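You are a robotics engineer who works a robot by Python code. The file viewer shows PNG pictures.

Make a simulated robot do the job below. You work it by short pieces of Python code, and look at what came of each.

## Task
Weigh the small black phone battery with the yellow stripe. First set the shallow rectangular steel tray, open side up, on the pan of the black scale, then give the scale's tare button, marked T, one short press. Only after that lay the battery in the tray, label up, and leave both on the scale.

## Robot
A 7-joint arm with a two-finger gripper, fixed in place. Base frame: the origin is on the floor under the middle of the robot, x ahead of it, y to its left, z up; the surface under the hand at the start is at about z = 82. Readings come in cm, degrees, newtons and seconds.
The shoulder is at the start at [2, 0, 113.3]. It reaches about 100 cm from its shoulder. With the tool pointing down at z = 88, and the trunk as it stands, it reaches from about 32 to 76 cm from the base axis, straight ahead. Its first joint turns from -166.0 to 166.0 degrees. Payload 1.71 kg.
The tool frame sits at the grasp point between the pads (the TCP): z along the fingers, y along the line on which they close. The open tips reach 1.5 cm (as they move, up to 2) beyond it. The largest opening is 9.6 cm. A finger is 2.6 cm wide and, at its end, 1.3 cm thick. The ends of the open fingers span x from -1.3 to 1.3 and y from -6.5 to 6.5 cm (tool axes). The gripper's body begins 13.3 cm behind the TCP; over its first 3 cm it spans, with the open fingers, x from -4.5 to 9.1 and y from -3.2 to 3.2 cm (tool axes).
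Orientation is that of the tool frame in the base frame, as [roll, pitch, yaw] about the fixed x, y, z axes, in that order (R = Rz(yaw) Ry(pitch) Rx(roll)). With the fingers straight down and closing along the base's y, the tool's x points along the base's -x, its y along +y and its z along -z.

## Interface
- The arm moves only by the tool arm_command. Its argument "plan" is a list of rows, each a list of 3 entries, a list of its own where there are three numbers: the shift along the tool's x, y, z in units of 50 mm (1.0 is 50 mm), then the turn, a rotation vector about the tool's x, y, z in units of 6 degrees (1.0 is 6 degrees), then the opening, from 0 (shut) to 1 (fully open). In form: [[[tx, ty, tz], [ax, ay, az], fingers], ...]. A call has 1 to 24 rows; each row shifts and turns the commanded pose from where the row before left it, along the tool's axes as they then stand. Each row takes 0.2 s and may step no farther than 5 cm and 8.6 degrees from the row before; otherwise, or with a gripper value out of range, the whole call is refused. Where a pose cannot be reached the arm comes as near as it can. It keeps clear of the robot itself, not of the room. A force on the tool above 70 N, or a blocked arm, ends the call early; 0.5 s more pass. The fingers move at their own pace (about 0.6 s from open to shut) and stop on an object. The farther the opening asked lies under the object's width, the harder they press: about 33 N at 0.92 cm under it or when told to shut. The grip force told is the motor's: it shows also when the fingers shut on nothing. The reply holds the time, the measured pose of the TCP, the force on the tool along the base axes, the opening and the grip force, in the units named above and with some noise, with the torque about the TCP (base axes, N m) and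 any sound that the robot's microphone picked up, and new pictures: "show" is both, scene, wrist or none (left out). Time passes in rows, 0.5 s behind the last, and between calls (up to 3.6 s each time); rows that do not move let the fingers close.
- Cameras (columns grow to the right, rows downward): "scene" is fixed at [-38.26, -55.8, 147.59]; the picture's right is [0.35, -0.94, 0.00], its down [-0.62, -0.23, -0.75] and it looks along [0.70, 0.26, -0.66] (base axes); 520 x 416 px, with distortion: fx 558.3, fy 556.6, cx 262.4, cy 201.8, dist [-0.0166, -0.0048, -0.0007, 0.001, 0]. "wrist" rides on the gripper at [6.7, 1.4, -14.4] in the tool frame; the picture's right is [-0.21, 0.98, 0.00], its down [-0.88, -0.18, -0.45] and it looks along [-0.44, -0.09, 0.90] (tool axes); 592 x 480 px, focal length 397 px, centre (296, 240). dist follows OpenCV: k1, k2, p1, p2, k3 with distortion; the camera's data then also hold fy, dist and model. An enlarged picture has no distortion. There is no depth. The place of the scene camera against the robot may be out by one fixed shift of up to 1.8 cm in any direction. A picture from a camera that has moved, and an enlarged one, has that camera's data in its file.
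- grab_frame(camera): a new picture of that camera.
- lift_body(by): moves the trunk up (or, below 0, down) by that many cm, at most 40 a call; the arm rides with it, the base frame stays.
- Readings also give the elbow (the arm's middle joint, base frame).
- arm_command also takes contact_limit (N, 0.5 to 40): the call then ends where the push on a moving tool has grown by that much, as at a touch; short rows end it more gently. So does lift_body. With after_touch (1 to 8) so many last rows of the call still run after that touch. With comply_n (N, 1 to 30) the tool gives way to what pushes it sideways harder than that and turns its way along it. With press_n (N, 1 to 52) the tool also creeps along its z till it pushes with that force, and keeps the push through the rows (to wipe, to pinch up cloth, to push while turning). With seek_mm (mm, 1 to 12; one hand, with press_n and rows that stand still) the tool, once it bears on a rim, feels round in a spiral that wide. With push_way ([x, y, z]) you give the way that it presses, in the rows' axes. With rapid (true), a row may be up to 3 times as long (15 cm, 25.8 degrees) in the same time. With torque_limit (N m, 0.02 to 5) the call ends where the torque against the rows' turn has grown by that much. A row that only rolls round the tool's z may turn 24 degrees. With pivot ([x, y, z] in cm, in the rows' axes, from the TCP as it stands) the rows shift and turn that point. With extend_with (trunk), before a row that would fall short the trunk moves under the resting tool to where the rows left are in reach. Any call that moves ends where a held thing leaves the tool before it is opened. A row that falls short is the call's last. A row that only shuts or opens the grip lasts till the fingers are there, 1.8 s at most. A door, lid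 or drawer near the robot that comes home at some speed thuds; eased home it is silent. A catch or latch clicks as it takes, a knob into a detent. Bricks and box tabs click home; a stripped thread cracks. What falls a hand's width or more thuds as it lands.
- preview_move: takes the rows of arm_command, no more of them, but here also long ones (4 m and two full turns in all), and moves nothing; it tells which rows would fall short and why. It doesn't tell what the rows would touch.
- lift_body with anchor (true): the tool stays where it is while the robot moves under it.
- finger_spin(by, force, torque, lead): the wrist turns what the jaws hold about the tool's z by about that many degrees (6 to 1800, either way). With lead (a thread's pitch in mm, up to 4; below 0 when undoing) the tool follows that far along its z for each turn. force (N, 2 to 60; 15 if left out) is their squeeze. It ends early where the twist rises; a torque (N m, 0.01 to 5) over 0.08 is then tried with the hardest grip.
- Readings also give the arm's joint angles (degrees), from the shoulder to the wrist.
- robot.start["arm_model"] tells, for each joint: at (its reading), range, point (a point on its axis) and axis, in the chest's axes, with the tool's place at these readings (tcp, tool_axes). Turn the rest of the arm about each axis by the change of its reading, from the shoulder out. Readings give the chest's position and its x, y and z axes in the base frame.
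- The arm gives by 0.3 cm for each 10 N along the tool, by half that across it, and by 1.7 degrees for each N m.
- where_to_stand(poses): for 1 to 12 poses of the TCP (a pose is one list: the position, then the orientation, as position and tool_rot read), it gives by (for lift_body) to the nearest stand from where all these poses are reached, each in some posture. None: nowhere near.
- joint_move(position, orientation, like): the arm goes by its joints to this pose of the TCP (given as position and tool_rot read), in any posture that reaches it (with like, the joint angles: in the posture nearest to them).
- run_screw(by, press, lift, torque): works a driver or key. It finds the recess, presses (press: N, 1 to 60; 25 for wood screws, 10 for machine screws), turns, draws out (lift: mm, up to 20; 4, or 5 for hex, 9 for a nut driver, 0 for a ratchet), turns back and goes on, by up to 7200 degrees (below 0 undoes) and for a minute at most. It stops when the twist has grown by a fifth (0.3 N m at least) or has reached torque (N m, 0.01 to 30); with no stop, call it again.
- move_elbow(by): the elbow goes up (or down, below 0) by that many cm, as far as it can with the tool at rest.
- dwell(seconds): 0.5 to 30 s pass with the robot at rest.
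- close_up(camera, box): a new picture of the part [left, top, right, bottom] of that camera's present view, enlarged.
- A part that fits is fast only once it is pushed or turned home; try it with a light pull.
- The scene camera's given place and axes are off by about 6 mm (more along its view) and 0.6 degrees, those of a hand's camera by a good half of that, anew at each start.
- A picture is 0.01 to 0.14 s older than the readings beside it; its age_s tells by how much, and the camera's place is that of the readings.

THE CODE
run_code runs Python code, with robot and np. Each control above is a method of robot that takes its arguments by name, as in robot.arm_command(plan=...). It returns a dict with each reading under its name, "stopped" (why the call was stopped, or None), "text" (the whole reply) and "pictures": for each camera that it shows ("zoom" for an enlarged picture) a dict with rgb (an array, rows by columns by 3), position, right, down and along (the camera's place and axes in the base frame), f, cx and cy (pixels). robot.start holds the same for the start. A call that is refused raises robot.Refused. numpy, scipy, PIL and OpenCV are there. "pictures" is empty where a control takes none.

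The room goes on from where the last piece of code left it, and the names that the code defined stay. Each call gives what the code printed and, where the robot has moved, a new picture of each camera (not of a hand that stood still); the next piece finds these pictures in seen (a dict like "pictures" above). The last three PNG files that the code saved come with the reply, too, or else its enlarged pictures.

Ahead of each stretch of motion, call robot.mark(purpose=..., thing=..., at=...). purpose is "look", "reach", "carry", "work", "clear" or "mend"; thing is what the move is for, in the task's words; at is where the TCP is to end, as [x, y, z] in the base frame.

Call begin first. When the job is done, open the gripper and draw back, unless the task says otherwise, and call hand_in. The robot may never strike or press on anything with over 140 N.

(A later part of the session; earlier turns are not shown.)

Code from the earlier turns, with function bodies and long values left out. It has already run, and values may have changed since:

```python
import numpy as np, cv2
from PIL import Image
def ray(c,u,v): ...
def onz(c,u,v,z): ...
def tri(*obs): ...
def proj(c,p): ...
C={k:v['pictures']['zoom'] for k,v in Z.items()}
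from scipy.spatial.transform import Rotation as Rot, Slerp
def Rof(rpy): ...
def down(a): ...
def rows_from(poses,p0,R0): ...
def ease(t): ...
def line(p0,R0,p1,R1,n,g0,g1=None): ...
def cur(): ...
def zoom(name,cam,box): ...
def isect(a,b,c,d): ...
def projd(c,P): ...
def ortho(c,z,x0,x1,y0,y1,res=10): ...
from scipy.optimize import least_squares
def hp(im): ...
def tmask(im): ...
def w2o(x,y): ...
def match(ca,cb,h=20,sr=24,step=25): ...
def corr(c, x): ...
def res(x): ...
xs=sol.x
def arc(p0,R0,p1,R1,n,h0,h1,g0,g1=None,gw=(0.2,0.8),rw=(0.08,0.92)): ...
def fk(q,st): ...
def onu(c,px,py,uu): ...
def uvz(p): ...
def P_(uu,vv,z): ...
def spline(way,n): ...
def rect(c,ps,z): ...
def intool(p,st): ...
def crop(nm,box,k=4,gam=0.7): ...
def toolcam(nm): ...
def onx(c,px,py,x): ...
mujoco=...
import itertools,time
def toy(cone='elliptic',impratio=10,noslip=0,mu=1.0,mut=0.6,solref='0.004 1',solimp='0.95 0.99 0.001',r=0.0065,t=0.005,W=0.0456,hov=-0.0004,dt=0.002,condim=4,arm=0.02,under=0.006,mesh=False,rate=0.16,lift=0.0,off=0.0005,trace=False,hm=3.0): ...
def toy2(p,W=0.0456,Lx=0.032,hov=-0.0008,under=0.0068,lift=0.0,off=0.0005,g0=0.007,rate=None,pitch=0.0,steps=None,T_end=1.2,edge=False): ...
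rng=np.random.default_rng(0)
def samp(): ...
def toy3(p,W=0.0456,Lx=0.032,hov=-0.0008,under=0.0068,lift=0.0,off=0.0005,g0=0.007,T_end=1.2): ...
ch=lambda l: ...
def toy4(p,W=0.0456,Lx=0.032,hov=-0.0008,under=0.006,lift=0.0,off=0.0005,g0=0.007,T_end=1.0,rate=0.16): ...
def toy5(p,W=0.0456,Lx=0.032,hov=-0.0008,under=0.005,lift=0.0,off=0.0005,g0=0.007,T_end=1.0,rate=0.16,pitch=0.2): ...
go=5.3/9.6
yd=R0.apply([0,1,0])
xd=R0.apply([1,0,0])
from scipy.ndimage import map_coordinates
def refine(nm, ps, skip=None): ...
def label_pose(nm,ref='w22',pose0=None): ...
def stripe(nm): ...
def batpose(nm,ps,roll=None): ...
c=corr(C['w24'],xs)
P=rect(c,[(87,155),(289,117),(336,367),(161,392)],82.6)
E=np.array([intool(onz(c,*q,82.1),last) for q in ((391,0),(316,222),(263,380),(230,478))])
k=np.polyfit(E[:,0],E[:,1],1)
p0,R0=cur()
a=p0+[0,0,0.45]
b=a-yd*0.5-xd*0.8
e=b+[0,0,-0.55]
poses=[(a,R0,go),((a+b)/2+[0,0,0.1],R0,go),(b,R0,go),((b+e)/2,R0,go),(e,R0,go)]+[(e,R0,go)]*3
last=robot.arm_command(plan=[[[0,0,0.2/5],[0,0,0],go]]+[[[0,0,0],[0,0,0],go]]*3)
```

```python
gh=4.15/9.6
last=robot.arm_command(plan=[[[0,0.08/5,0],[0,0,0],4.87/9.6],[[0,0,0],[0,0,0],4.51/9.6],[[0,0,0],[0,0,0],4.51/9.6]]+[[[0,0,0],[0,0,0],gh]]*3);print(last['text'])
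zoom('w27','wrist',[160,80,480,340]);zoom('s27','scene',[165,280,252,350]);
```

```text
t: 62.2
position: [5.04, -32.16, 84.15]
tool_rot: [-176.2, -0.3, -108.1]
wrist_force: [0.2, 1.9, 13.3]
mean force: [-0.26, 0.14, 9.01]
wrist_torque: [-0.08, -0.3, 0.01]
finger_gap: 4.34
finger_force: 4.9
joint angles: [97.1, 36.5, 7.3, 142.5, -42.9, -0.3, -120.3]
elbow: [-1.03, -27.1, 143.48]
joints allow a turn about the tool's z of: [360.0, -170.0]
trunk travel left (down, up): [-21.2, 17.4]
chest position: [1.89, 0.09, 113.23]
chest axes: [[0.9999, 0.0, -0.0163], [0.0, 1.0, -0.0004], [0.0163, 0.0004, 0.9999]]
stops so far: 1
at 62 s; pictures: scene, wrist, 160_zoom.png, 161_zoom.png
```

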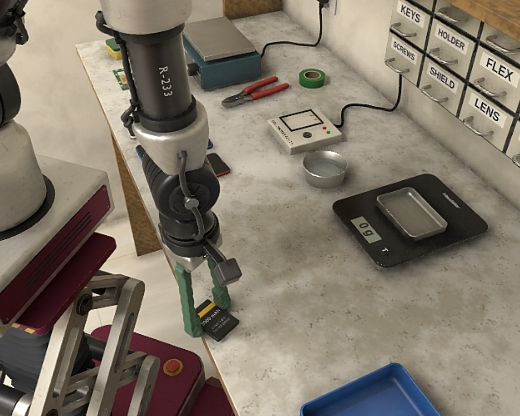

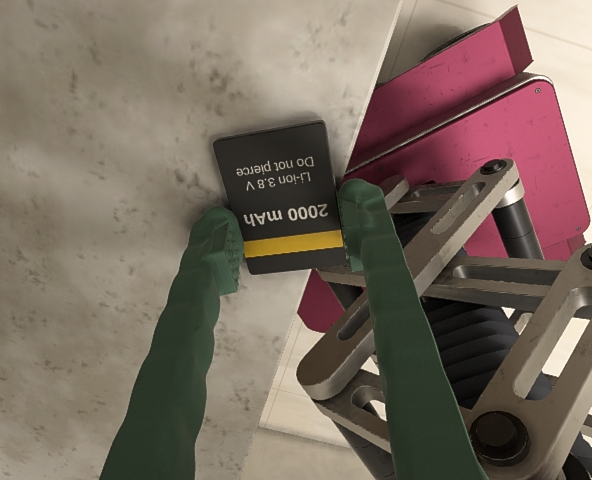

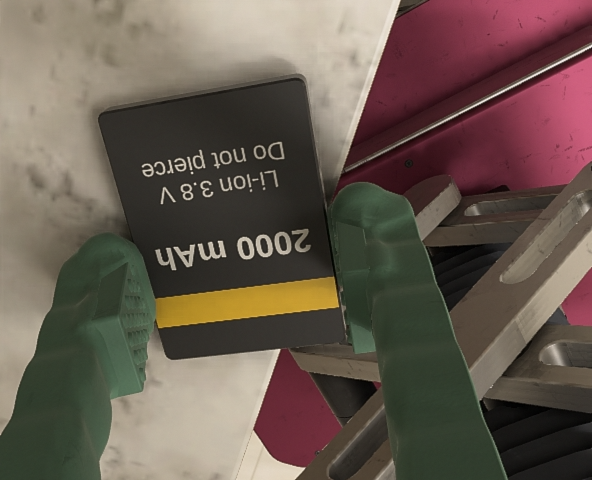

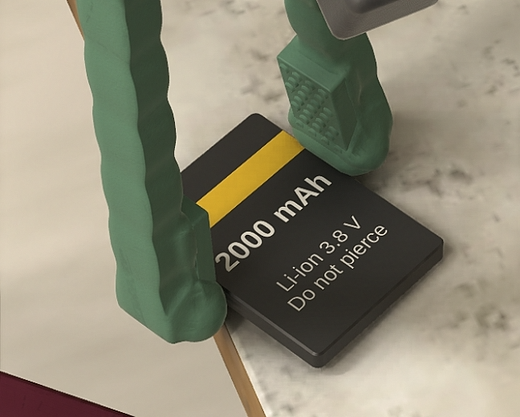

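```python
print('w27',batpose('w27',[(97,111),(304,78),(345,343),(166,361)]))
def scan(kind,bmesh,mc,nc,N=3000,pitch=0.0,h0=0.0,h1=0.001):
    sx,sy,sz=0.011,0.003,0.02
    bv=lambda a,b,c:' '.join(f'{x} {y} {z}' for x in(-a,a) for y in(-b,b) for z in(-c,c))
    g=f'type="box" size="{sx} {sy} {sz}"' if kind=='box' else 'type="mesh" mesh="p"'
    bg='type="mesh" mesh="b"' if bmesh else 'type="box" size="0.032 0.0228 0.00235"'
    m=mujoco.MjModel.from_xml_string(f'<mujoco><option><flag multiccd="{mc}" nativeccd="{nc}"/></option><asset><mesh name="p" vertex="{bv(sx,sy,sz)}"/><mesh name="b" vertex="{bv(0.032,0.0228,0.00235)}"/></asset><worldbody><body><freejoint/><geom {g}/></body><body pos="0 0 0.00235"><freejoint/><geom {bg}/></body></worldbody></mujoco>');d=mujoco.MjData(m);bad=0;deep=0
    for i in range(N):
        R=Rot.from_euler('xyz',[rng.uniform(3,10),pitch+rng.normal()*0.2,rng.normal()*10**rng.uniform(-3,-0.3)],degrees=True);pen=10**rng.uniform(-5,-3)
        corner=np.array([rng.normal()*0.002,0.0228,rng.uniform(h0,h1)+abs(np.sin(np.radians(pitch)))*sx]);n=R.apply([0,-1,0])
        gapn=(np.array([corner[0],0.0228,0.0047])-corner)@n;corner=corner+n*(gapn+pen)
        d.qpos[:3]=corner+R.apply([0,sy,sz]);d.qpos[3:7]=np.roll(R.as_quat(),1);mujoco.mj_kinematics(m,d);mujoco.mj_collision(m,d)
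        if d.ncon:
            bad+=np.abs(d.contact.frame[:,2]).max()>0.5;deep+=(-d.contact.dist).max()>pen+0.001
    return bad/N,deep/N
for kind,bm,mc,nc in itertools.product(['box','mesh'],[0,1],['enable','disable'],['enable','disable']):
    print(kind,bm,mc,nc,scan(kind,bm,mc,nc,1500))
```

```text
w27 (array([ 0.75, -0.31,  1.38, -7.8 , -0.67,  1.16]), np.float64(1.0))
box 0 enable enable (np.float64(0.0), np.float64(0.0))
box 0 enable disable (np.float64(0.0), np.float64(0.0))
box 0 disable enable (np.float64(0.0), np.float64(0.0))
box 0 disable disable (np.float64(0.0), np.float64(0.0))
box 1 enable enable (np.float64(0.0), np.float64(0.0))
box 1 enable disable (np.float64(0.0), np.float64(0.0))
box 1 disable enable (np.float64(0.0), np.float64(0.0))
box 1 disable disable (np.float64(0.0), np.float64(0.0))
mesh 0 enable enable (np.float64(0.0), np.float64(0.0))
mesh 0 enable disable (np.float64(0.0), np.float64(0.0))
mesh 0 disable enable (np.float64(0.0), np.float64(0.0))
mesh 0 disable disable (np.float64(0.0), np.float64(0.0))
mesh 1 enable enable (np.float64(0.0), np.float64(0.0))
mesh 1 enable disable (np.float64(0.0), np.float64(0.0))
mesh 1 disable enable (np.float64(0.0), np.float64(0.0))
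mesh 1 disable disable (np.float64(0.0), np.float64(0.0))
at 62 s; pictures: none, as the robot has not moved
```

```python
go=5.1/9.6
robot.mark(purpose='mend',thing='small black phone battery with the yellow stripe',at=[5.1,-32.1,83.85])
last=robot.arm_command(plan=[[[0,0,0],[0,0,0],go]]*2);print(last['text'])
zoom('w28','wrist',[160,80,480,340]);zoom('s28','scene',[165,280,252,350]);
```

```text
t: 63.6
position: [4.92, -31.98, 84.21]
tool_rot: [-175.7, -0.6, -108.0]
wrist_force: [-0.3, 0.2, 1.2]
mean force: [0.02, -0.45, 0.95]
wrist_torque: [0.0, 0.01, -0.02]
finger_gap: 5.12
finger_force: 0.1
joint angles: [97.1, 36.2, 6.8, 143.1, -43.3, -1.2, -120.3]
elbow: [-0.69, -26.57, 143.6]
joints allow a turn about the tool's z of: [360.0, -100.0]
trunk travel left (down, up): [-21.2, 17.4]
chest position: [1.9, 0.04, 113.23]
chest axes: [[0.9999, 0.0, -0.0164], [0.0, 1.0, 0.0001], [0.0164, -0.0001, 0.9999]]
stops so far: 1
stopped in row 1: the held thing left the tool; the commanded pose is now the measured one
at 64 s; pictures: scene, wrist, 164_zoom.png, 165_zoom.png
```

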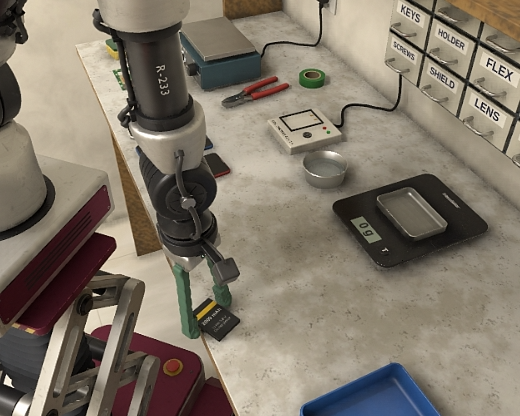

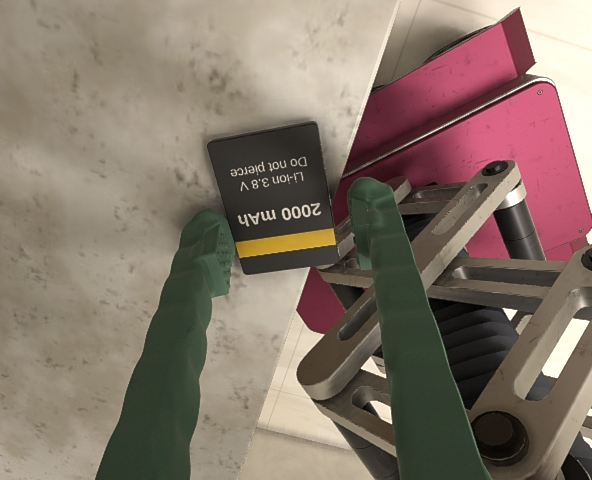

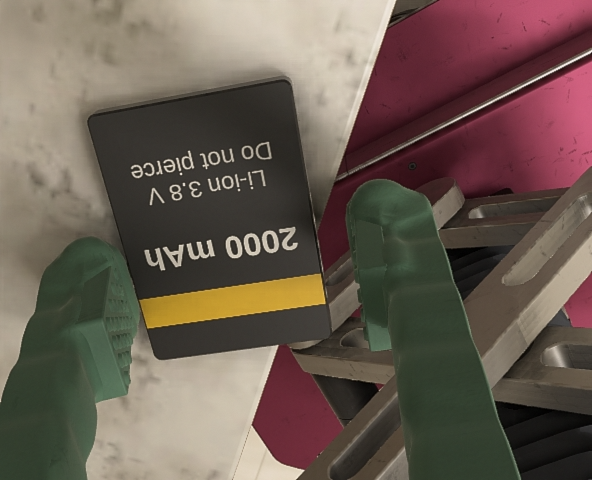

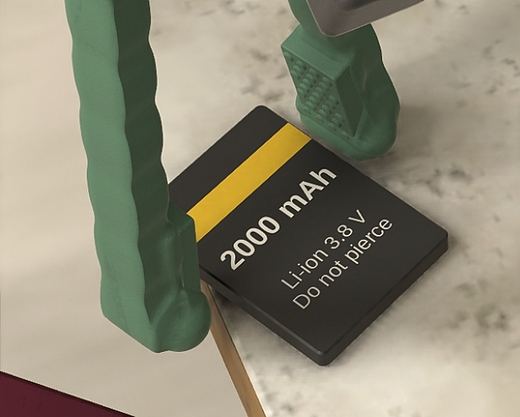

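```python
print('w28',batpose('w28',[(86,116),(290,80),(332,340),(156,361)]))
def scan2(gs,bs,N=3000,pitch=0.0,zc=0.0047):
    sx,sy,sz=gs
    m=mujoco.MjModel.from_xml_string(f'<mujoco><worldbody><body><freejoint/><geom type="box" size="{sx} {sy} {sz}"/></body><body pos="0 {0.0228-bs[1]} {zc-bs[2]}"><freejoint/><geom type="box" size="{bs[0]} {bs[1]} {bs[2]}" mass="0.03"/></body></worldbody></mujoco>');d=mujoco.MjData(m);bad=0;deep=0
    for i in range(N):
        R=Rot.from_euler('xyz',[rng.uniform(3,10),pitch+rng.normal()*0.2,rng.normal()*10**rng.uniform(-3,-0.3)],degrees=True);pen=10**rng.uniform(-5,-3)
        corner=np.array([rng.normal()*0.002,0.0228,rng.uniform(-0.0002,0.0003)+abs(np.sin(np.radians(pitch)))*sx]);n=R.apply([0,-1,0])
        gapn=(np.array([corner[0],0.0228,zc])-corner)@n;corner=corner+n*(gapn+pen)
        d.qpos[:3]=corner+R.apply([0,sy,sz]);d.qpos[3:7]=np.roll(R.as_quat(),1);mujoco.mj_kinematics(m,d);mujoco.mj_collision(m,d)
        if d.ncon:
            bad+=np.abs(d.contact.frame[:,2]).max()>0.5;deep+=(-d.contact.dist).max()>pen+0.001
    return float(bad/N),float(deep/N)
for gs in ((0.011,0.003,0.02),(0.011,0.0005,0.02),(0.011,0.002,0.003)):
    for bs in ((0.032,0.0228,0.00235),(0.03,0.022,0.00005),(0.002,0.0005,0.001)):
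        print(gs,bs,scan2(gs,bs,1000))
```

```text
w28 (array([ 0.68, -0.61,  1.67, -5.45, -0.65,  1.08]), np.float64(0.2))
(0.011, 0.003, 0.02) (0.032, 0.0228, 0.00235) (0.0, 0.0)
(0.011, 0.003, 0.02) (0.03, 0.022, 5e-05) (0.0, 0.0)
(0.011, 0.003, 0.02) (0.002, 0.0005, 0.001) (0.0, 0.0)
(0.011, 0.0005, 0.02) (0.032, 0.0228, 0.00235) (0.0, 0.0)
(0.011, 0.0005, 0.02) (0.03, 0.022, 5e-05) (0.0, 0.0)
(0.011, 0.0005, 0.02) (0.002, 0.0005, 0.001) (0.0, 0.0)
(0.011, 0.002, 0.003) (0.032, 0.0228, 0.00235) (0.0, 0.0)
(0.011, 0.002, 0.003) (0.03, 0.022, 5e-05) (0.0, 0.0)
(0.011, 0.002, 0.003) (0.002, 0.0005, 0.001) (0.0, 0.0)
at 64 s; pictures: none, as the robot has not moved
```

```python
p0,R0=cur()
bw=p0+R0.apply([0.68,-0.61+0.17,1.67])
Rn=down(71.0)
e=np.array([bw[0],bw[1],84.06]);a=e+[0,0,0.6]
poses=[(p0+[0,0,0.3],R0,go)]+line(p0+[0,0,0.3],R0,a,Rn,3,go)+[((a+e)/2,Rn,go),(e,Rn,go)]+[(e,Rn,go)]*3
robot.mark(purpose='mend',thing='small black phone battery with the yellow stripe',at=list(map(float,e)))
last=robot.arm_command(plan=rows_from(poses,p0,R0));print(last['text']);print(e)
zoom('w29','wrist',[160,80,480,340]);zoom('s29','scene',[165,280,252,350]);
```

```text
t: 65.4
position: [5.18, -32.95, 84.11]
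tool_rot: [-179.8, -0.1, -108.9]
wrist_force: [0.5, 0.2, 0.3]
mean force: [-0.09, -0.1, -0.36]
wrist_torque: [0.0, 0.02, -0.03]
finger_gap: 5.12
finger_force: 0.1
joint angles: [93.3, 36.5, 6.5, 140.3, -41.2, 4.2, -118.0]
elbow: [1.08, -26.95, 143.44]
joints allow a turn about the tool's z of: [360.0, -90.0]
trunk travel left (down, up): [-21.2, 17.4]
chest position: [1.9, 0.05, 113.23]
chest axes: [[0.9999, 0.0, -0.0164], [0.0, 1.0, 0.0], [0.0164, 0.0, 0.9999]]
stops so far: 1
[  5.24 -32.82  84.06]
at 65 s; pictures: scene, wrist, 168_zoom.png, 169_zoom.png
```

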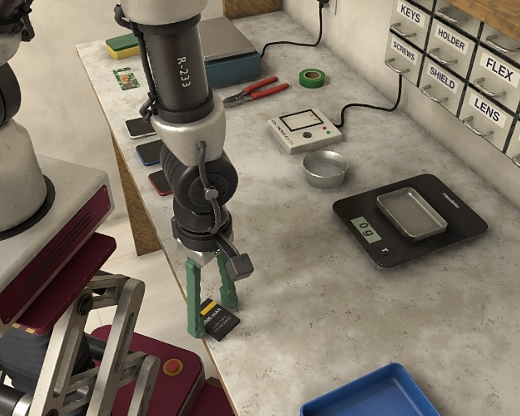

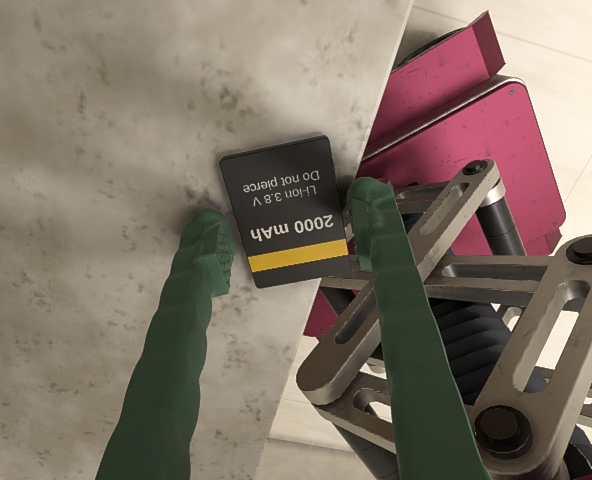

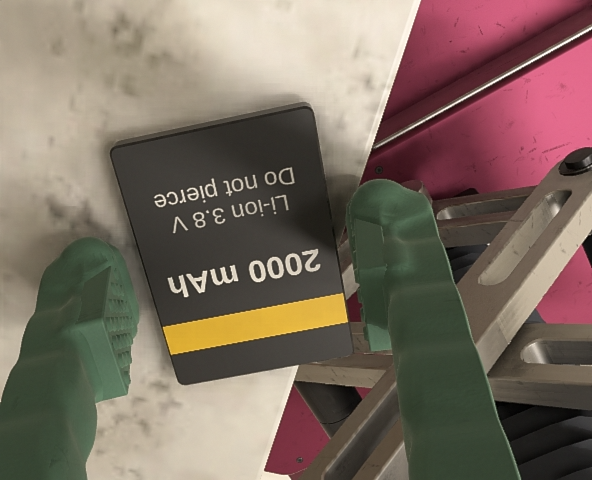

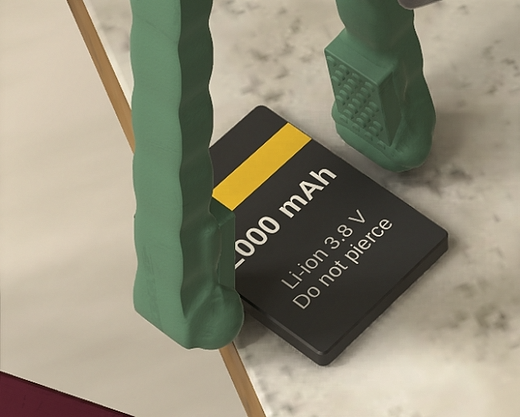

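```python
gh=4.15/9.6
last=robot.arm_command(plan=[[[0,0.1/5,0.1/5],[0,0,0],go]]+[[[0,0,0],[0,0,0],4.79/9.6]]*2+[[[0,0,0],[0,0,0],4.47/9.6]]*3);print(last['text'])
zoom('w30','wrist',[160,80,480,340]);zoom('s30','scene',[165,280,252,350]);
```

```text
t: 66.7
position: [5.14, -32.95, 84.06]
tool_rot: [-179.7, -0.4, -108.9]
wrist_force: [-0.8, 0.4, 2.8]
mean force: [0.02, -0.13, 1.28]
wrist_torque: [0.02, -0.06, -0.04]
finger_gap: 4.46
finger_force: 0.2
joint angles: [92.7, 36.6, 5.8, 140.4, -41.4, 3.6, -117.8]
elbow: [1.16, -26.92, 143.39]
joints allow a turn about the tool's z of: [360.0, -90.0]
trunk travel left (down, up): [-21.2, 17.4]
chest position: [1.89, 0.05, 113.23]
chest axes: [[0.9999, 0.0, -0.0164], [0.0, 1.0, 0.0], [0.0164, 0.0, 0.9999]]
stops so far: 1
at 67 s; pictures: scene, wrist, 172_zoom.png, 173_zoom.png
```

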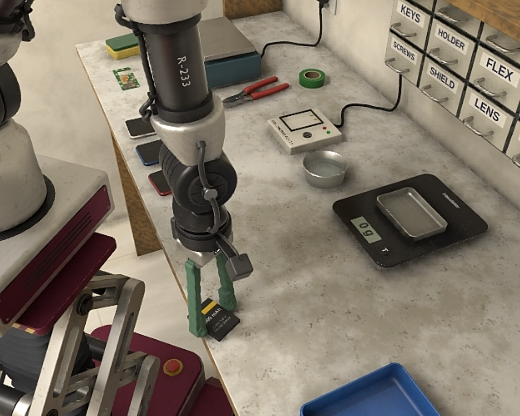

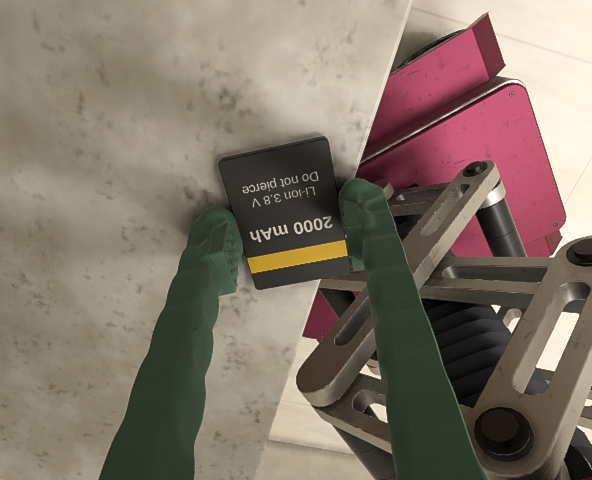

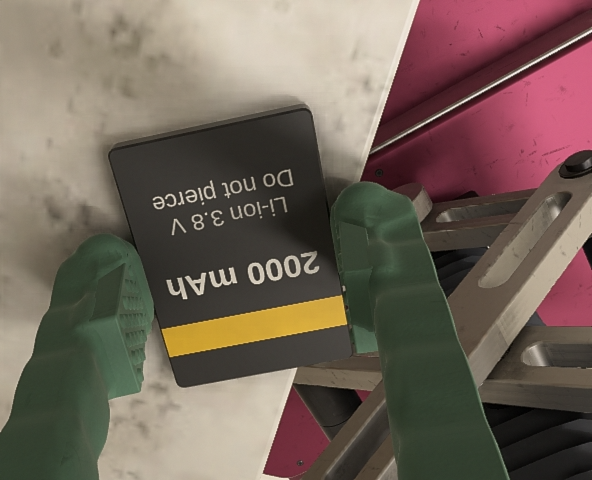

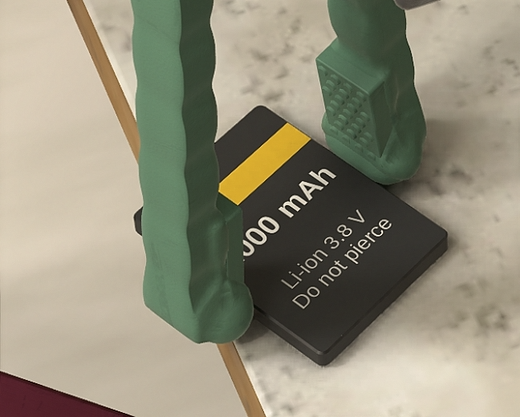

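```python
zoom('w30l','wrist',[180,195,280,276]);zoom('w30r','wrist',[300,170,400,251])
Image.fromarray(np.hstack([crop('w30l',(0,0,592,480),1),crop('w30r',(0,0,592,480),1)])).save('a.png')
print('w29',batpose('w29',[(109,149),(310,105),(354,355),(180,386)]))
print('w30',batpose('w30',[(107,151),(309,107),(353,357),(179,388)]))
last=robot.dwell(seconds=0.5);print({k:last[k] for k in ('t','position','tool_rot','mean force','wrist_torque','finger_gap','finger_force')})
```

```text
w29 (array([-0.04, -0.21,  1.72, -0.52, -1.06, -0.25]), np.float64(0.5))
w30 (array([-0.06, -0.25,  1.64, -0.57, -0.74, -0.26]), np.float64(0.4))
{'t': 67.2, 'position': [5.14, -32.95, 84.06], 'tool_rot': [-179.7, -0.4, -108.9], 'mean force': [-0.75, -0.27, 2.64], 'wrist_torque': [0.0, -0.05, 0.02], 'finger_gap': 4.46, 'finger_force': 0.0}
at 67 s; pictures: scene, wrist, a.png
```

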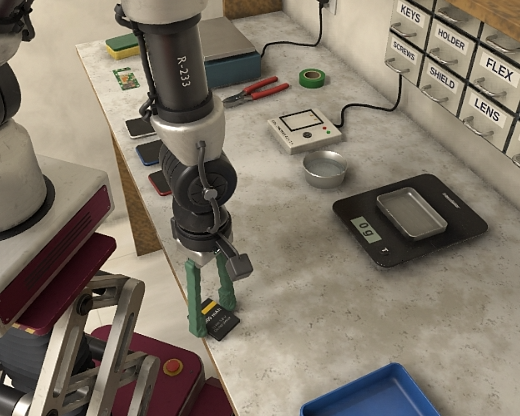

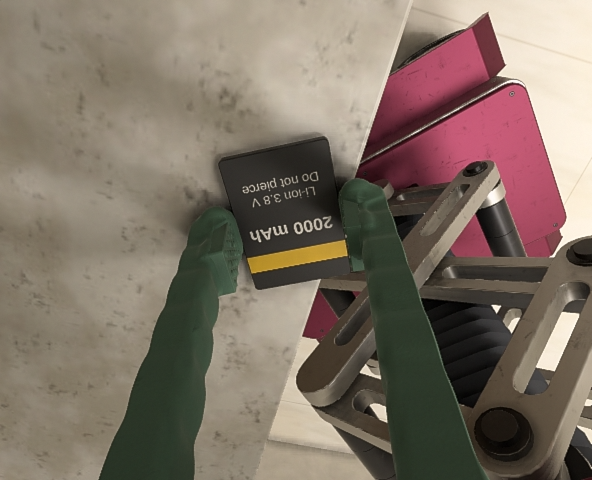

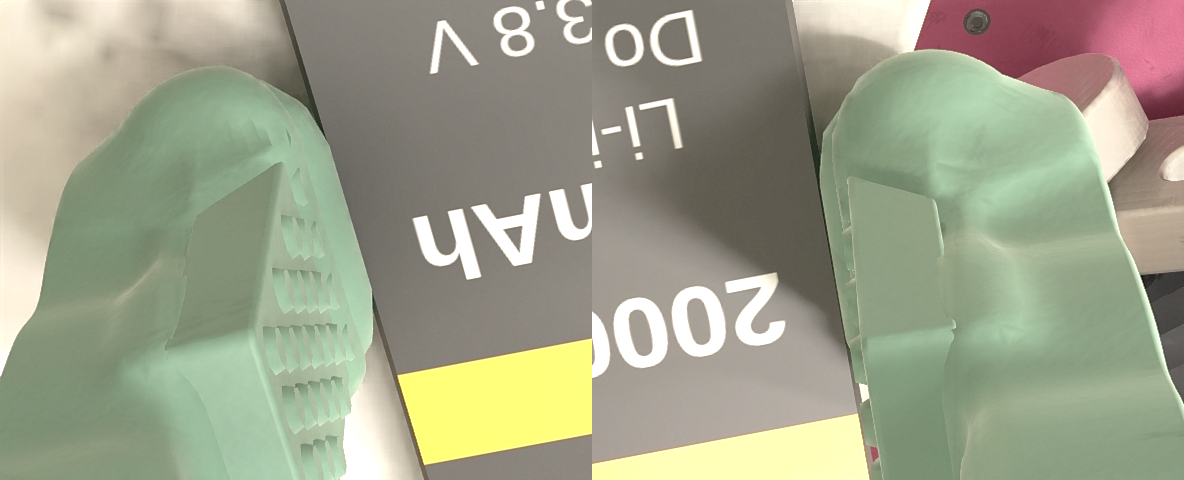

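```python
def Hof(nm,x):
    tc=toolcam(nm);R=Rot.from_rotvec(x[3:],degrees=True).as_matrix();M=np.stack([tc['right'],tc['down'],tc['along']])
    K=np.array([[tc['f'],0,tc['cx']-0.5],[0,tc['f'],tc['cy']-0.5],[0,0,1]])
    return K@M@np.stack([R[:,0],R[:,1],x[:3]-tc['position']],1)
gx,gy=np.meshgrid(np.arange(-3.05,3.06,0.025),np.arange(-2.1,2.11,0.025));G=np.stack([gx.ravel(),gy.ravel(),np.ones(gx.size)])
def sample(img,H):
    q=H@G;return map_coordinates(img,[q[1]/q[2],q[0]/q[2]],order=1)
def prep(nm,s): return cv2.GaussianBlur(C[nm]['rgb'][...,0].astype(np.float32),(0,0),s)
xr=np.array([-0.04,-0.21,1.72,-0.52,-1.06,-0.25])
def fitpose(nm,x0,yaw):
    Rz=Rot.from_rotvec([0,0,yaw],degrees=True)
    full=lambda x:np.r_[x[:3],(Rot.from_rotvec(x[3:],degrees=True)*Rz).as_rotvec(degrees=True)]
    im=C[nm]['rgb'].astype(float);gm=cv2.dilate(((im[...,1]-im[...,0])>8).astype(np.uint8),np.ones((15,15),np.uint8)).astype(float)
    x=np.array(x0,float)
    for s in (4,2,1.0):
        T=sample(prep('w29',s),Hof('w29',xr));I=prep(nm,s);ok=sample(gm,Hof(nm,full(x)))<0.1
        A=np.stack([T,T*G[0],T*G[1],G[0],G[1],G[2]],1)[ok];Q,_=np.linalg.qr(A)
        def f(x):
            v=sample(I,Hof(nm,full(x)))[ok];return v-Q@(Q.T@v)
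        def J(x): return np.stack([(f(x+h)-f(x-h))/(2*np.abs(h).max()) for h in np.diag([0.005]*3+[0.1]*3)],1)
        x=least_squares(f,x,jac=J,x_scale=[0.05]*3+[1]*3,max_nfev=12).x
    return x
states={'w12':(6.85,84.28,-0.3,[0,-0.04,1.8],-90),'w13':(6.85,83.84,-0.1,[0,-0.04,1.4],-90),'w14':(6.43,83.79,0,[0,-0.1,1.4],-90),'w15':(6.15,84.02,0.2,[0,-0.2,1.5],-90),'w11':(6.06,84.15,-0.3,[0,-0.2,1.5],-90),'w9':(5.81,84.29,0.7,[0,-0.05,1.6],-90),
'w18':(5.27,83.96,0.4,[0,-0.17,1.4],180),'w19':(3.97,84.4,0.9,[0,0,1.7],180),'w22':(5.25,83.93,-0.4,[0.07,-0.62,1.5],0),'w23':(5.26,84.33,-0.2,[0.1,-0.93,1.86],0),'w24':(5.25,84.13,-3.4,[-0.07,-0.71,1.5],0),'w25':(5.25,83.91,-3.3,[0.68,-0.13,1.3],0),'w26':(5.25,83.69,-3.4,[0.68,-0.05,1.2],0),'w27':(4.34,84.15,-3.8,[0.75,-0.31,1.38],0),'w28':(5.12,84.21,-4.3,[0.68,-0.61,1.67],0),'w30':(4.46,84.06,-0.3,[-0.06,-0.25,1.64],0)}
FP={}
for nm,(g,z,ro,p_,yw) in states.items():
    x=fitpose(nm,p_+[ro-0.3,-0.8,0],yw);FP[nm]=x;hw=3.195 if abs(yw)==90 else 2.285
    R=Rot.from_rotvec(x[3:],degrees=True);em=x[:3]+R.apply([-x[0],-hw,0]);ep=x[:3]+R.apply([-x[0],hw,0])
    print(nm,g,z,x,'-y: ov %.2f z %.2f'%(-0.17-g/2-em[1],em[2]),' +y: ov %.2f z %.2f'%(ep[1]+0.17-g/2,ep[2]))
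```

```text
w12 6.85 84.28 [-0.05 -0.06  1.83 -0.04  0.23 -0.26] -y: ov -0.34 z 1.83  +y: ov -0.12 z 1.83
w13 6.85 83.84 [-0.18 -0.03  1.3   0.19  0.33 -0.27] -y: ov -0.37 z 1.28  +y: ov -0.09 z 1.30
w14 6.43 83.79 [-0.13 -0.07  1.36  0.5   0.3  -0.04] -y: ov -0.12 z 1.33  +y: ov 0.08 z 1.38
w15 6.15 84.02 [-0.11 -0.14  1.47  2.15  0.39  0.02] -y: ov 0.09 z 1.35  +y: ov 0.15 z 1.59
w11 6.06 84.15 [-0.12 -0.12  1.53  2.64  0.37 -0.18] -y: ov 0.11 z 1.38  +y: ov 0.21 z 1.68
w9 5.81 84.29 [-0.18  0.01  1.62  4.4   0.37 -0.32] -y: ov 0.10 z 1.37  +y: ov 0.46 z 1.86
w18 5.27 83.96 [-0.17 -0.2   1.52  0.08 -0.71  0.08] -y: ov -0.32 z 1.52  +y: ov -0.38 z 1.53
w19 3.97 84.4 [-0.14  0.05  1.81  6.23 -0.71  0.03] -y: ov 0.07 z 1.56  +y: ov 0.50 z 2.06
w22 5.25 83.93 [ 0.02 -0.66  1.65 -0.67 -0.67  0.22] -y: ov 0.15 z 1.68  +y: ov -0.83 z 1.63
w23 5.26 84.33 [ 0.07 -0.97  1.96 -0.47 -1.08 -0.58] -y: ov 0.45 z 1.98  +y: ov -1.14 z 1.94
w24 5.25 84.13 [-0.1  -0.75  1.54 -5.65 -1.09 -0.5 ] -y: ov 0.23 z 1.77  +y: ov -0.93 z 1.32
w25 5.25 83.91 [ 0.66 -0.14  1.44 -3.71 -1.21 -0.46] -y: ov -0.38 z 1.57  +y: ov -0.31 z 1.27
w26 5.25 83.69 [ 0.63 -0.06  1.29 -3.83 -1.22 -0.45] -y: ov -0.46 z 1.43  +y: ov -0.23 z 1.13
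w27 4.34 84.15 [ 0.71 -0.33  1.51 -8.11 -1.21  0.4 ] -y: ov 0.26 z 1.82  +y: ov -0.07 z 1.17
w28 5.12 84.21 [ 0.66 -0.63  1.82 -4.79 -1.65  0.63] -y: ov 0.18 z 1.99  +y: ov -0.75 z 1.61
w30 4.46 84.06 [-0.07 -0.25  1.68 -0.63 -1.34 -0.36] -y: ov 0.13 z 1.71  +y: ov -0.02 z 1.66
at 67 s; pictures: none, as the robot has not moved
```

```python
c=corr(C['w30'],xs)
E=np.array([intool(onz(c,*q,81.9),last) for q in ((420,0),(362,178),(297,368),(265,470))]);k=np.polyfit(E[:,0],E[:,1],1);print(k,np.degrees(np.arctan(k[0])),[uvz(onz(c,*q,81.9)) for q in ((420,0),(265,470))],uvz(last['position']))
p0,R0=cur();gp=2.4/9.6
robot.mark(purpose='mend',thing='small black phone battery with the yellow stripe',at=[float(p0[0]),float(p0[1]),84.45])
last=robot.arm_command(plan=[[[0,0,-0.4/5],[0,0,0],4.47/9.6],[[0,0,-0.45/5],[-0.2/6,0,0],4.47/9.6],[[0,0,0],[0,0,0],4.47/9.6],[[0,0,0],[0,0,0],4.47/9.6],[[0,0,0],[0,0,0],gp]]);print(last['text'])
last=robot.arm_command(plan=[[[0,0,0],[0,0,0],gp]]*4,press_n=4);print(last['text'])
zoom('w31','wrist',[160,80,480,340]);zoom('s31','scene',[165,280,252,350]);
```

```text
[0.49 2.52] 26.331435118394726 [array([-39.91, -12.14,  81.9 ]), array([-39.99,   0.71,  81.9 ])] [-37.7   -5.71  84.06]
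t: 68.5
position: [5.31, -32.84, 84.9]
tool_rot: [179.7, -0.1, -109.1]
wrist_force: [-0.8, -0.2, 1.0]
mean force: [0.31, -0.14, 0.12]
wrist_torque: [0.02, 0.01, 0.0]
finger_gap: 2.43
finger_force: 0.1
joint angles: [94.3, 35.2, 8.0, 140.4, -40.7, 6.1, -118.2]
elbow: [0.59, -26.31, 143.77]
joints allow a turn about the tool's z of: [360.0, -90.0]
trunk travel left (down, up): [-21.2, 17.4]
chest position: [1.9, 0.04, 113.23]
chest axes: [[0.9999, 0.0, -0.0164], [0.0, 1.0, 0.0001], [0.0164, -0.0001, 0.9999]]
stops so far: 1
t: 69.5
position: [5.26, -32.79, 84.52]
tool_rot: [179.8, -0.1, -109.0]
wrist_force: [0.7, 0.1, 3.3]
mean force: [0.16, 0.02, 0.38]
wrist_torque: [-0.02, -0.02, 0.04]
finger_gap: 2.43
finger_force: 0.1
joint angles: [93.5, 35.8, 7.1, 140.3, -41.1, 5.2, -117.9]
elbow: [0.89, -26.72, 143.71]
joints allow a turn about the tool's z of: [360.0, -90.0]
trunk travel left (down, up): [-21.2, 17.4]
chest position: [1.9, 0.05, 113.23]
chest axes: [[0.9999, 0.0, -0.0164], [0.0, 1.0, 0.0], [0.0164, 0.0, 0.9999]]
stops so far: 1
at 70 s; pictures: scene, wrist, 181_zoom.png, 182_zoom.png
```

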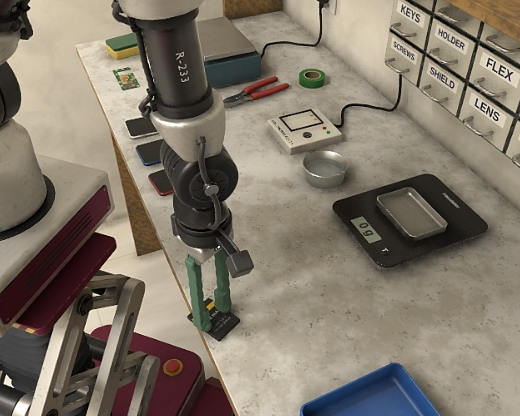

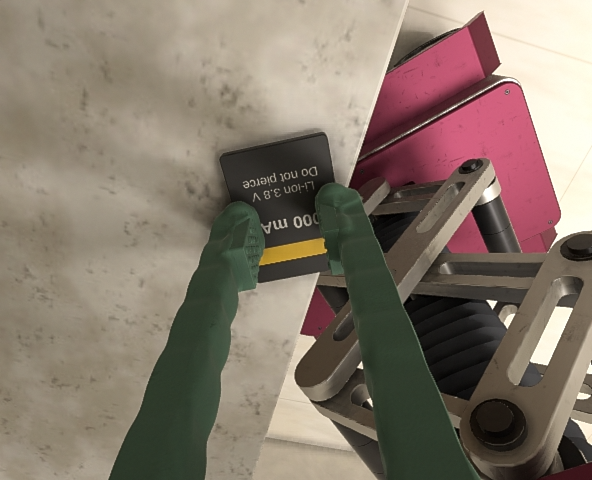

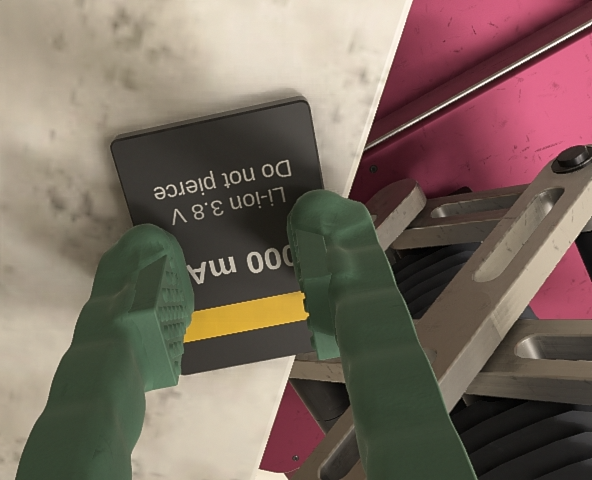

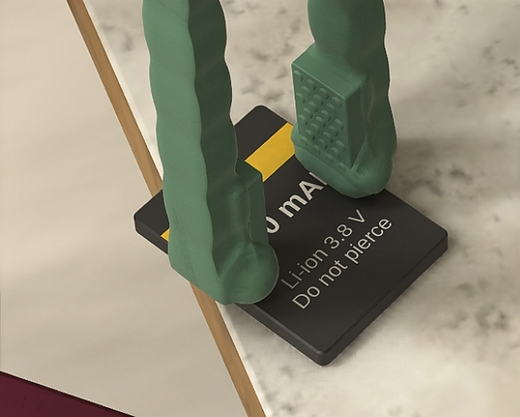

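```python
def turn(deg,n,g): return [[[0,0,0],[0,0,float(a/6)],g] for a in np.diff([ease(i/n) for i in range(n+1)])*deg]
print(robot.preview_move(plan=[[[0,0,0],[0,0,116.5/6],gp],[[3.6/5,0,0],[0,0,0],gp],[[0,0,0.2],[0,0,0],gp]])['text'])
robot.mark(purpose='mend',thing='small black phone battery with the yellow stripe',at=[5.26,-32.8,84.5])
last=robot.arm_command(plan=turn(40,7,gp),press_n=6);print(last['text'])
zoom('w32','wrist',[160,80,480,340]);
```

```text
every row is in reach
t: 71.2
position: [5.28, -32.78, 84.52]
tool_rot: [-180.0, -0.2, -148.6]
wrist_force: [0.1, 0.4, 5.1]
wrist_torque: [-0.03, -0.03, 0.06]
finger_gap: 2.43
finger_force: 0.0
joint angles: [90.8, 35.7, 4.0, 140.4, -23.0, 4.1, -96.1]
elbow: [1.92, -26.63, 143.72]
joints allow a turn about the tool's z of: [360.0, -130.0]
trunk travel left (down, up): [-21.2, 17.4]
chest position: [1.92, 0.07, 113.23]
chest axes: [[0.9999, 0.0, -0.0166], [0.0, 1.0, -0.0002], [0.0166, 0.0002, 0.9999]]
stops so far: 1
at 71 s; pictures: scene, wrist, 186_zoom.png
```

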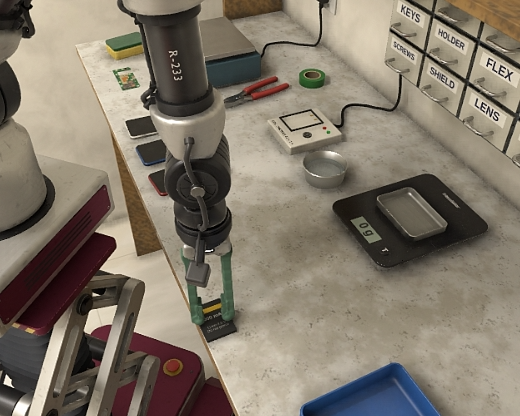

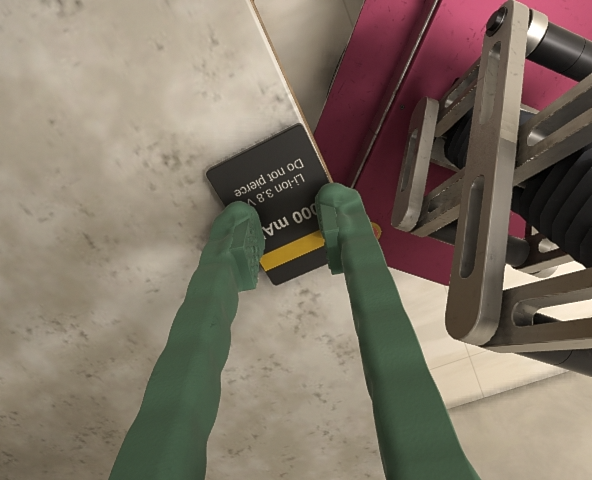

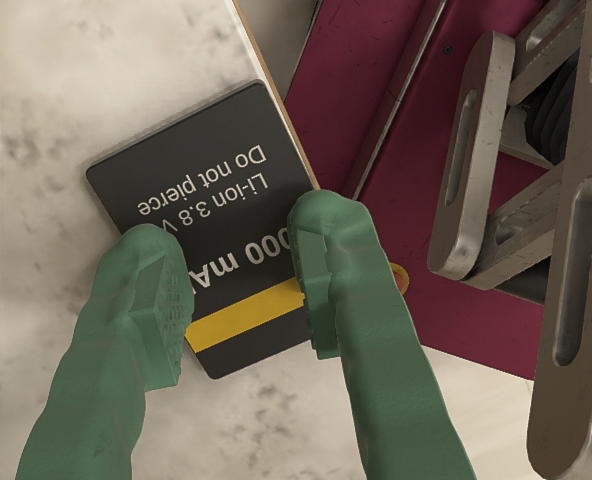

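```python
last=robot.arm_command(plan=turn(85,14,gp),press_n=7);print(last['text'])
zoom('w33','wrist',[130,60,450,320]);
```

```text
t: 74.3
position: [5.17, -32.92, 84.38]
tool_rot: [-179.8, 0.0, 126.2]
wrist_force: [0.5, 0.9, 5.3]
wrist_torque: [0.02, -0.02, 0.08]
finger_gap: 2.43
finger_force: 0.0
joint angles: [86.8, 35.7, -0.8, 140.2, 17.0, 4.2, -50.6]
elbow: [3.43, -26.63, 143.55]
joints allow a turn about the tool's z of: [280.0, -220.0]
trunk travel left (down, up): [-21.2, 17.4]
chest position: [1.91, 0.07, 113.23]
chest axes: [[0.9999, 0.0, -0.0165], [0.0, 1.0, -0.0002], [0.0165, 0.0002, 0.9999]]
stops so far: 1
at 74 s; pictures: scene, wrist, 189_zoom.png
```

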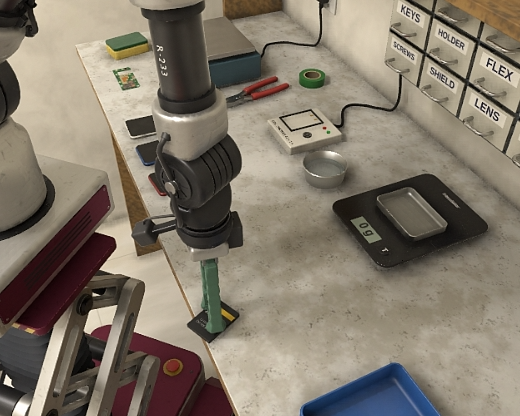

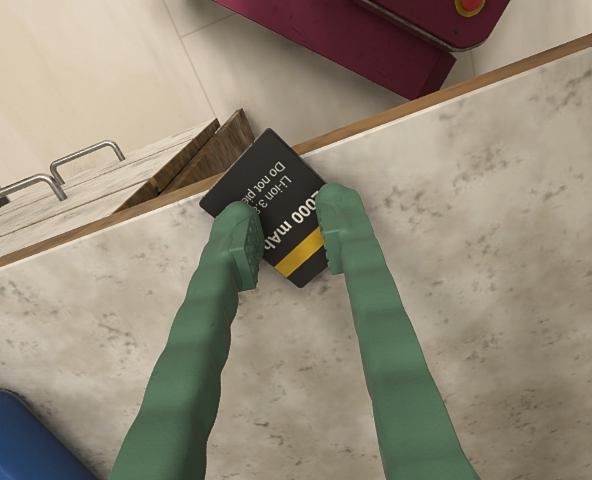

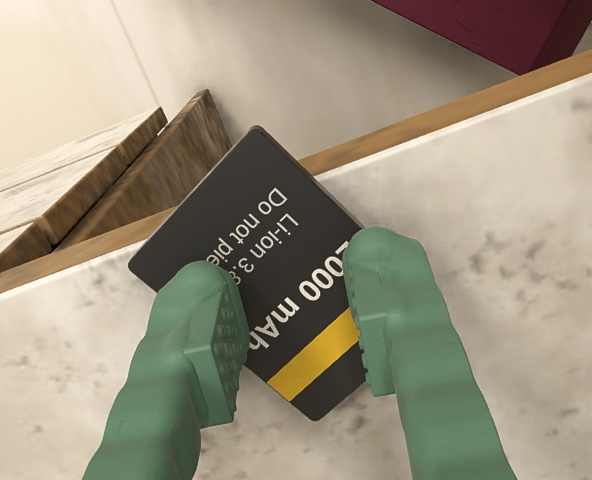

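```python
c=corr(C['w33'],xs)
Q=np.array([uvz(onz(c,*q,82.4)) for q in ((125,267),(256,125),(315,423))]);print(Q,(Q[1]+Q[2])/2,np.degrees(np.arctan2(*(Q[2]-Q[0])[[1,0]])))
print([uvz(onz(c,*q,81.9)) for q in ((0,293),(315,176),(590,72))])
plan=turn(85,14,gp);pv=robot.preview_move(plan=plan)['text'];print(pv)
if 'every row' in pv:
    last=robot.arm_command(plan=plan,press_n=7);print(last['text'])
    zoom('w34','wrist',[130,80,450,340]);zoom('s34','scene',[165,280,252,350]);
```

```text
[[-39.73  -9.51  82.4 ]
 [-41.73  -5.29  82.4 ]
 [-33.96  -6.76  82.4 ]] [-37.84  -6.03  82.4 ] 25.43961256191634
[array([-40.07, -12.96,  81.9 ]), array([-40.09,  -4.5 ,  81.9 ]), array([-40.14,   1.97,  81.9 ])]
every row is in reach
t: 77.7
position: [5.19, -32.93, 84.39]
tool_rot: [-179.6, 0.0, 41.1]
wrist_force: [-1.0, -0.4, 3.3]
wrist_torque: [-0.05, 0.0, -0.02]
finger_gap: 2.43
finger_force: 0.1
joint angles: [78.4, 36.2, -10.5, 139.9, 56.3, 8.2, -4.1]
elbow: [6.72, -26.49, 143.5]
joints allow a turn about the tool's z of: [200.0, -300.0]
trunk travel left (down, up): [-21.2, 17.4]
chest position: [1.85, 0.08, 113.23]
chest axes: [[0.9999, 0.0, -0.0168], [0.0, 1.0, 0.0], [0.0168, 0.0, 0.9999]]
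stops so far: 1
at 78 s; pictures: scene, wrist, 193_zoom.png, 194_zoom.png
```

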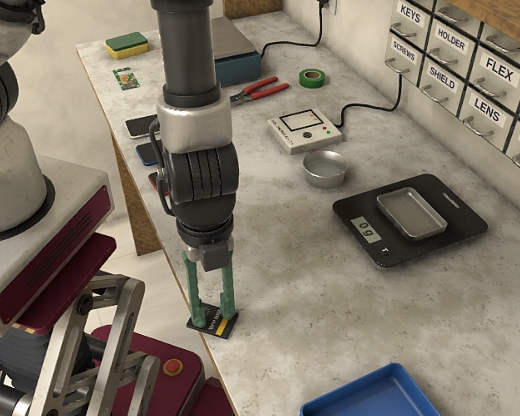

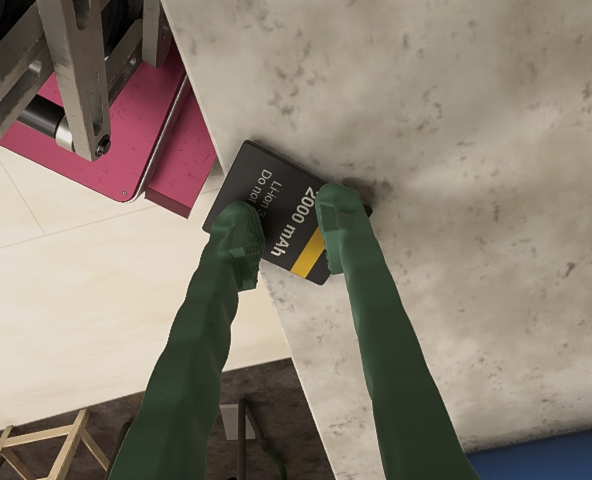

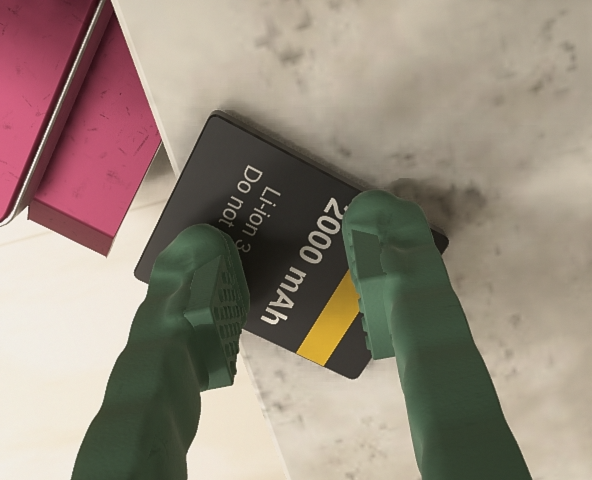

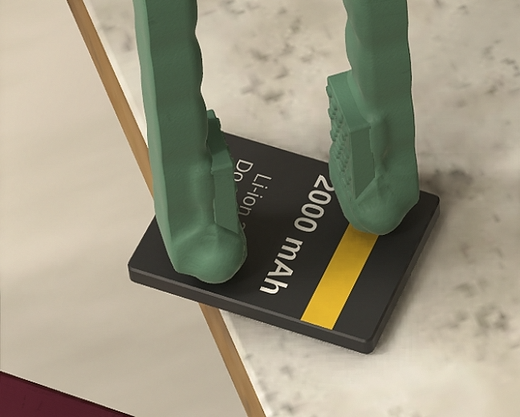

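```python
def batworld(nm,ps,z=82.4):
    c=corr(C[nm],xs);Q=np.array([uvz(onz(c,*q,z)) for q in ps]);d=(Q[2]+Q[3]-Q[0]-Q[1])/2
    print(Q.mean(0),'angle',np.degrees(np.arctan2(d[1],d[0])).round(1),[float(np.linalg.norm(Q[i]-Q[(i+1)%4]).round(2)) for i in range(4)]);return Q
Q=batworld('w34',[(131,277),(214,110),(451,243),(356,381)])
c=corr(C['w34'],xs);print([uvz(onz(c,*q,81.9)) for q in ((110,0),(172,172),(290,478))],uvz(last['position']))
```

```text
[-38.01  -5.65  82.4 ] angle -44.4 [4.69, 6.41, 4.51, 6.42]
[array([-40.16,   1.  ,  81.9 ]), array([-40.18,  -2.95,  81.9 ]), array([-40. , -12.6,  81.9])] [-37.68  -5.66  84.39]
at 78 s; pictures: none, as the robot has not moved
```

```python
last=robot.arm_command(plan=turn(-52,9,gp),press_n=6);print(last['text'])
zoom('w35','wrist',[130,80,450,340]);zoom('s35','scene',[165,280,252,350]);
```

```text
t: 80.0
position: [5.16, -32.94, 84.37]
tool_rot: [-179.7, 0.1, 92.6]
wrist_force: [-0.7, 0.1, 7.3]
wrist_torque: [-0.01, -0.06, -0.03]
finger_gap: 2.43
finger_force: 0.2
joint angles: [84.8, 35.7, -3.0, 140.2, 31.2, 4.7, -31.0]
elbow: [4.32, -26.62, 143.8]
joints allow a turn about the tool's z of: [250.0, -250.0]
trunk travel left (down, up): [-21.2, 17.4]
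chest position: [1.81, 0.1, 113.23]
chest axes: [[0.9999, 0.0, -0.0164], [0.0, 1.0, -0.0002], [0.0164, 0.0002, 0.9999]]
stops so far: 1
at 80 s; pictures: scene, wrist, 197_zoom.png, 198_zoom.png
```

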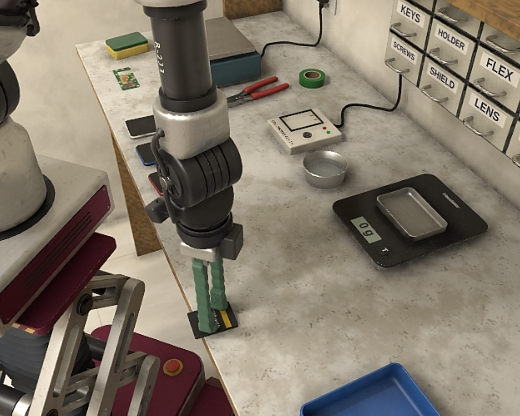

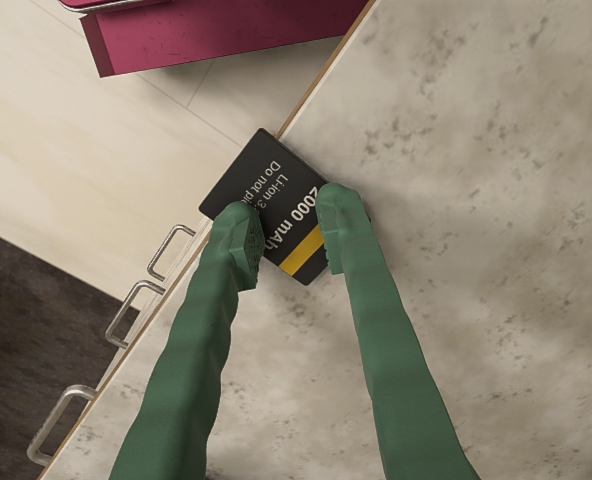

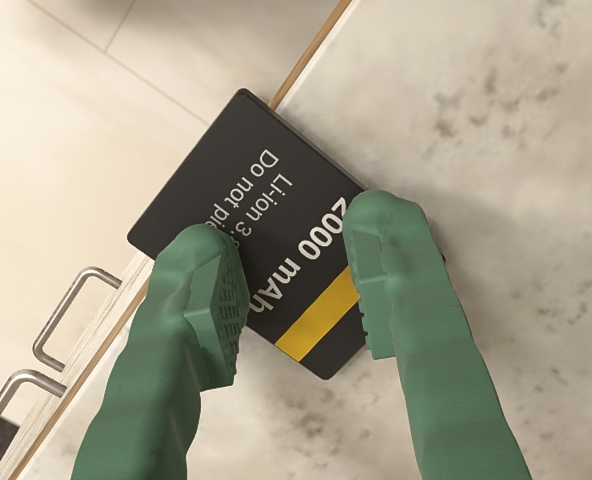

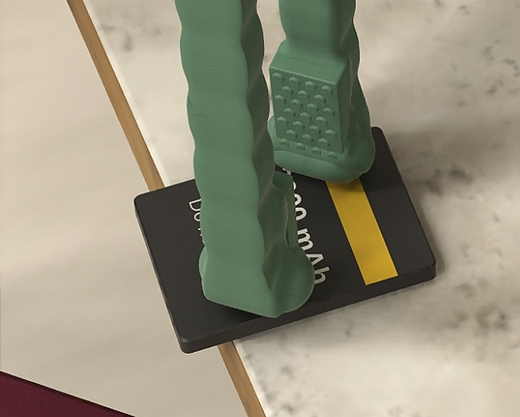

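```python
Q=batworld('w35',[(124,238),(243,88),(447,259),(326,382)])
c=corr(C['w35'],xs);print([uvz(onz(c,*q,81.9)) for q in ((353,0),(275,112),(17,478))],uvz(last['position']))
Q=batworld('s35',[(181,345),(133,196),(379,125),(438,263)])
c=corr(C['s35'],xs);print([uvz(onz(c,*q,81.9)) for q in ((79,0),(164,186),(232,342),(265,416))],[uvz(onz(c,*q,81.9)) for q in ((85,0),(270,416))])
Image.fromarray(np.hstack([cv2.resize(C['s35']['rgb'][300:400,160:280],None,fx=5,fy=5,interpolation=cv2.INTER_CUBIC),cv2.resize(C['w35']['rgb'][40:140,220:340],None,fx=5,fy=5,interpolation=cv2.INTER_CUBIC)])).save('a.png')
```

```text
[-38.05  -5.78  82.4 ] angle -3.9 [4.64, 6.33, 4.6, 6.41]
[array([-40.16,  -0.41,  81.9 ]), array([-40.14,  -3.36,  81.9 ]), array([-40.13, -16.59,  81.9 ])] [-37.7   -5.69  84.37]
[-37.67  -5.67  82.4 ] angle -3.2 [4.63, 6.36, 4.51, 6.45]
[array([-39.92,   3.85,  81.9 ]), array([-39.83,  -2.82,  81.9 ]), array([-39.82,  -7.87,  81.9 ]), array([-39.8 , -10.13,  81.9 ])] [array([-39.78,   3.79,  81.9 ]), array([-39.7 , -10.18,  81.9 ])]
at 80 s; pictures: a.png
```

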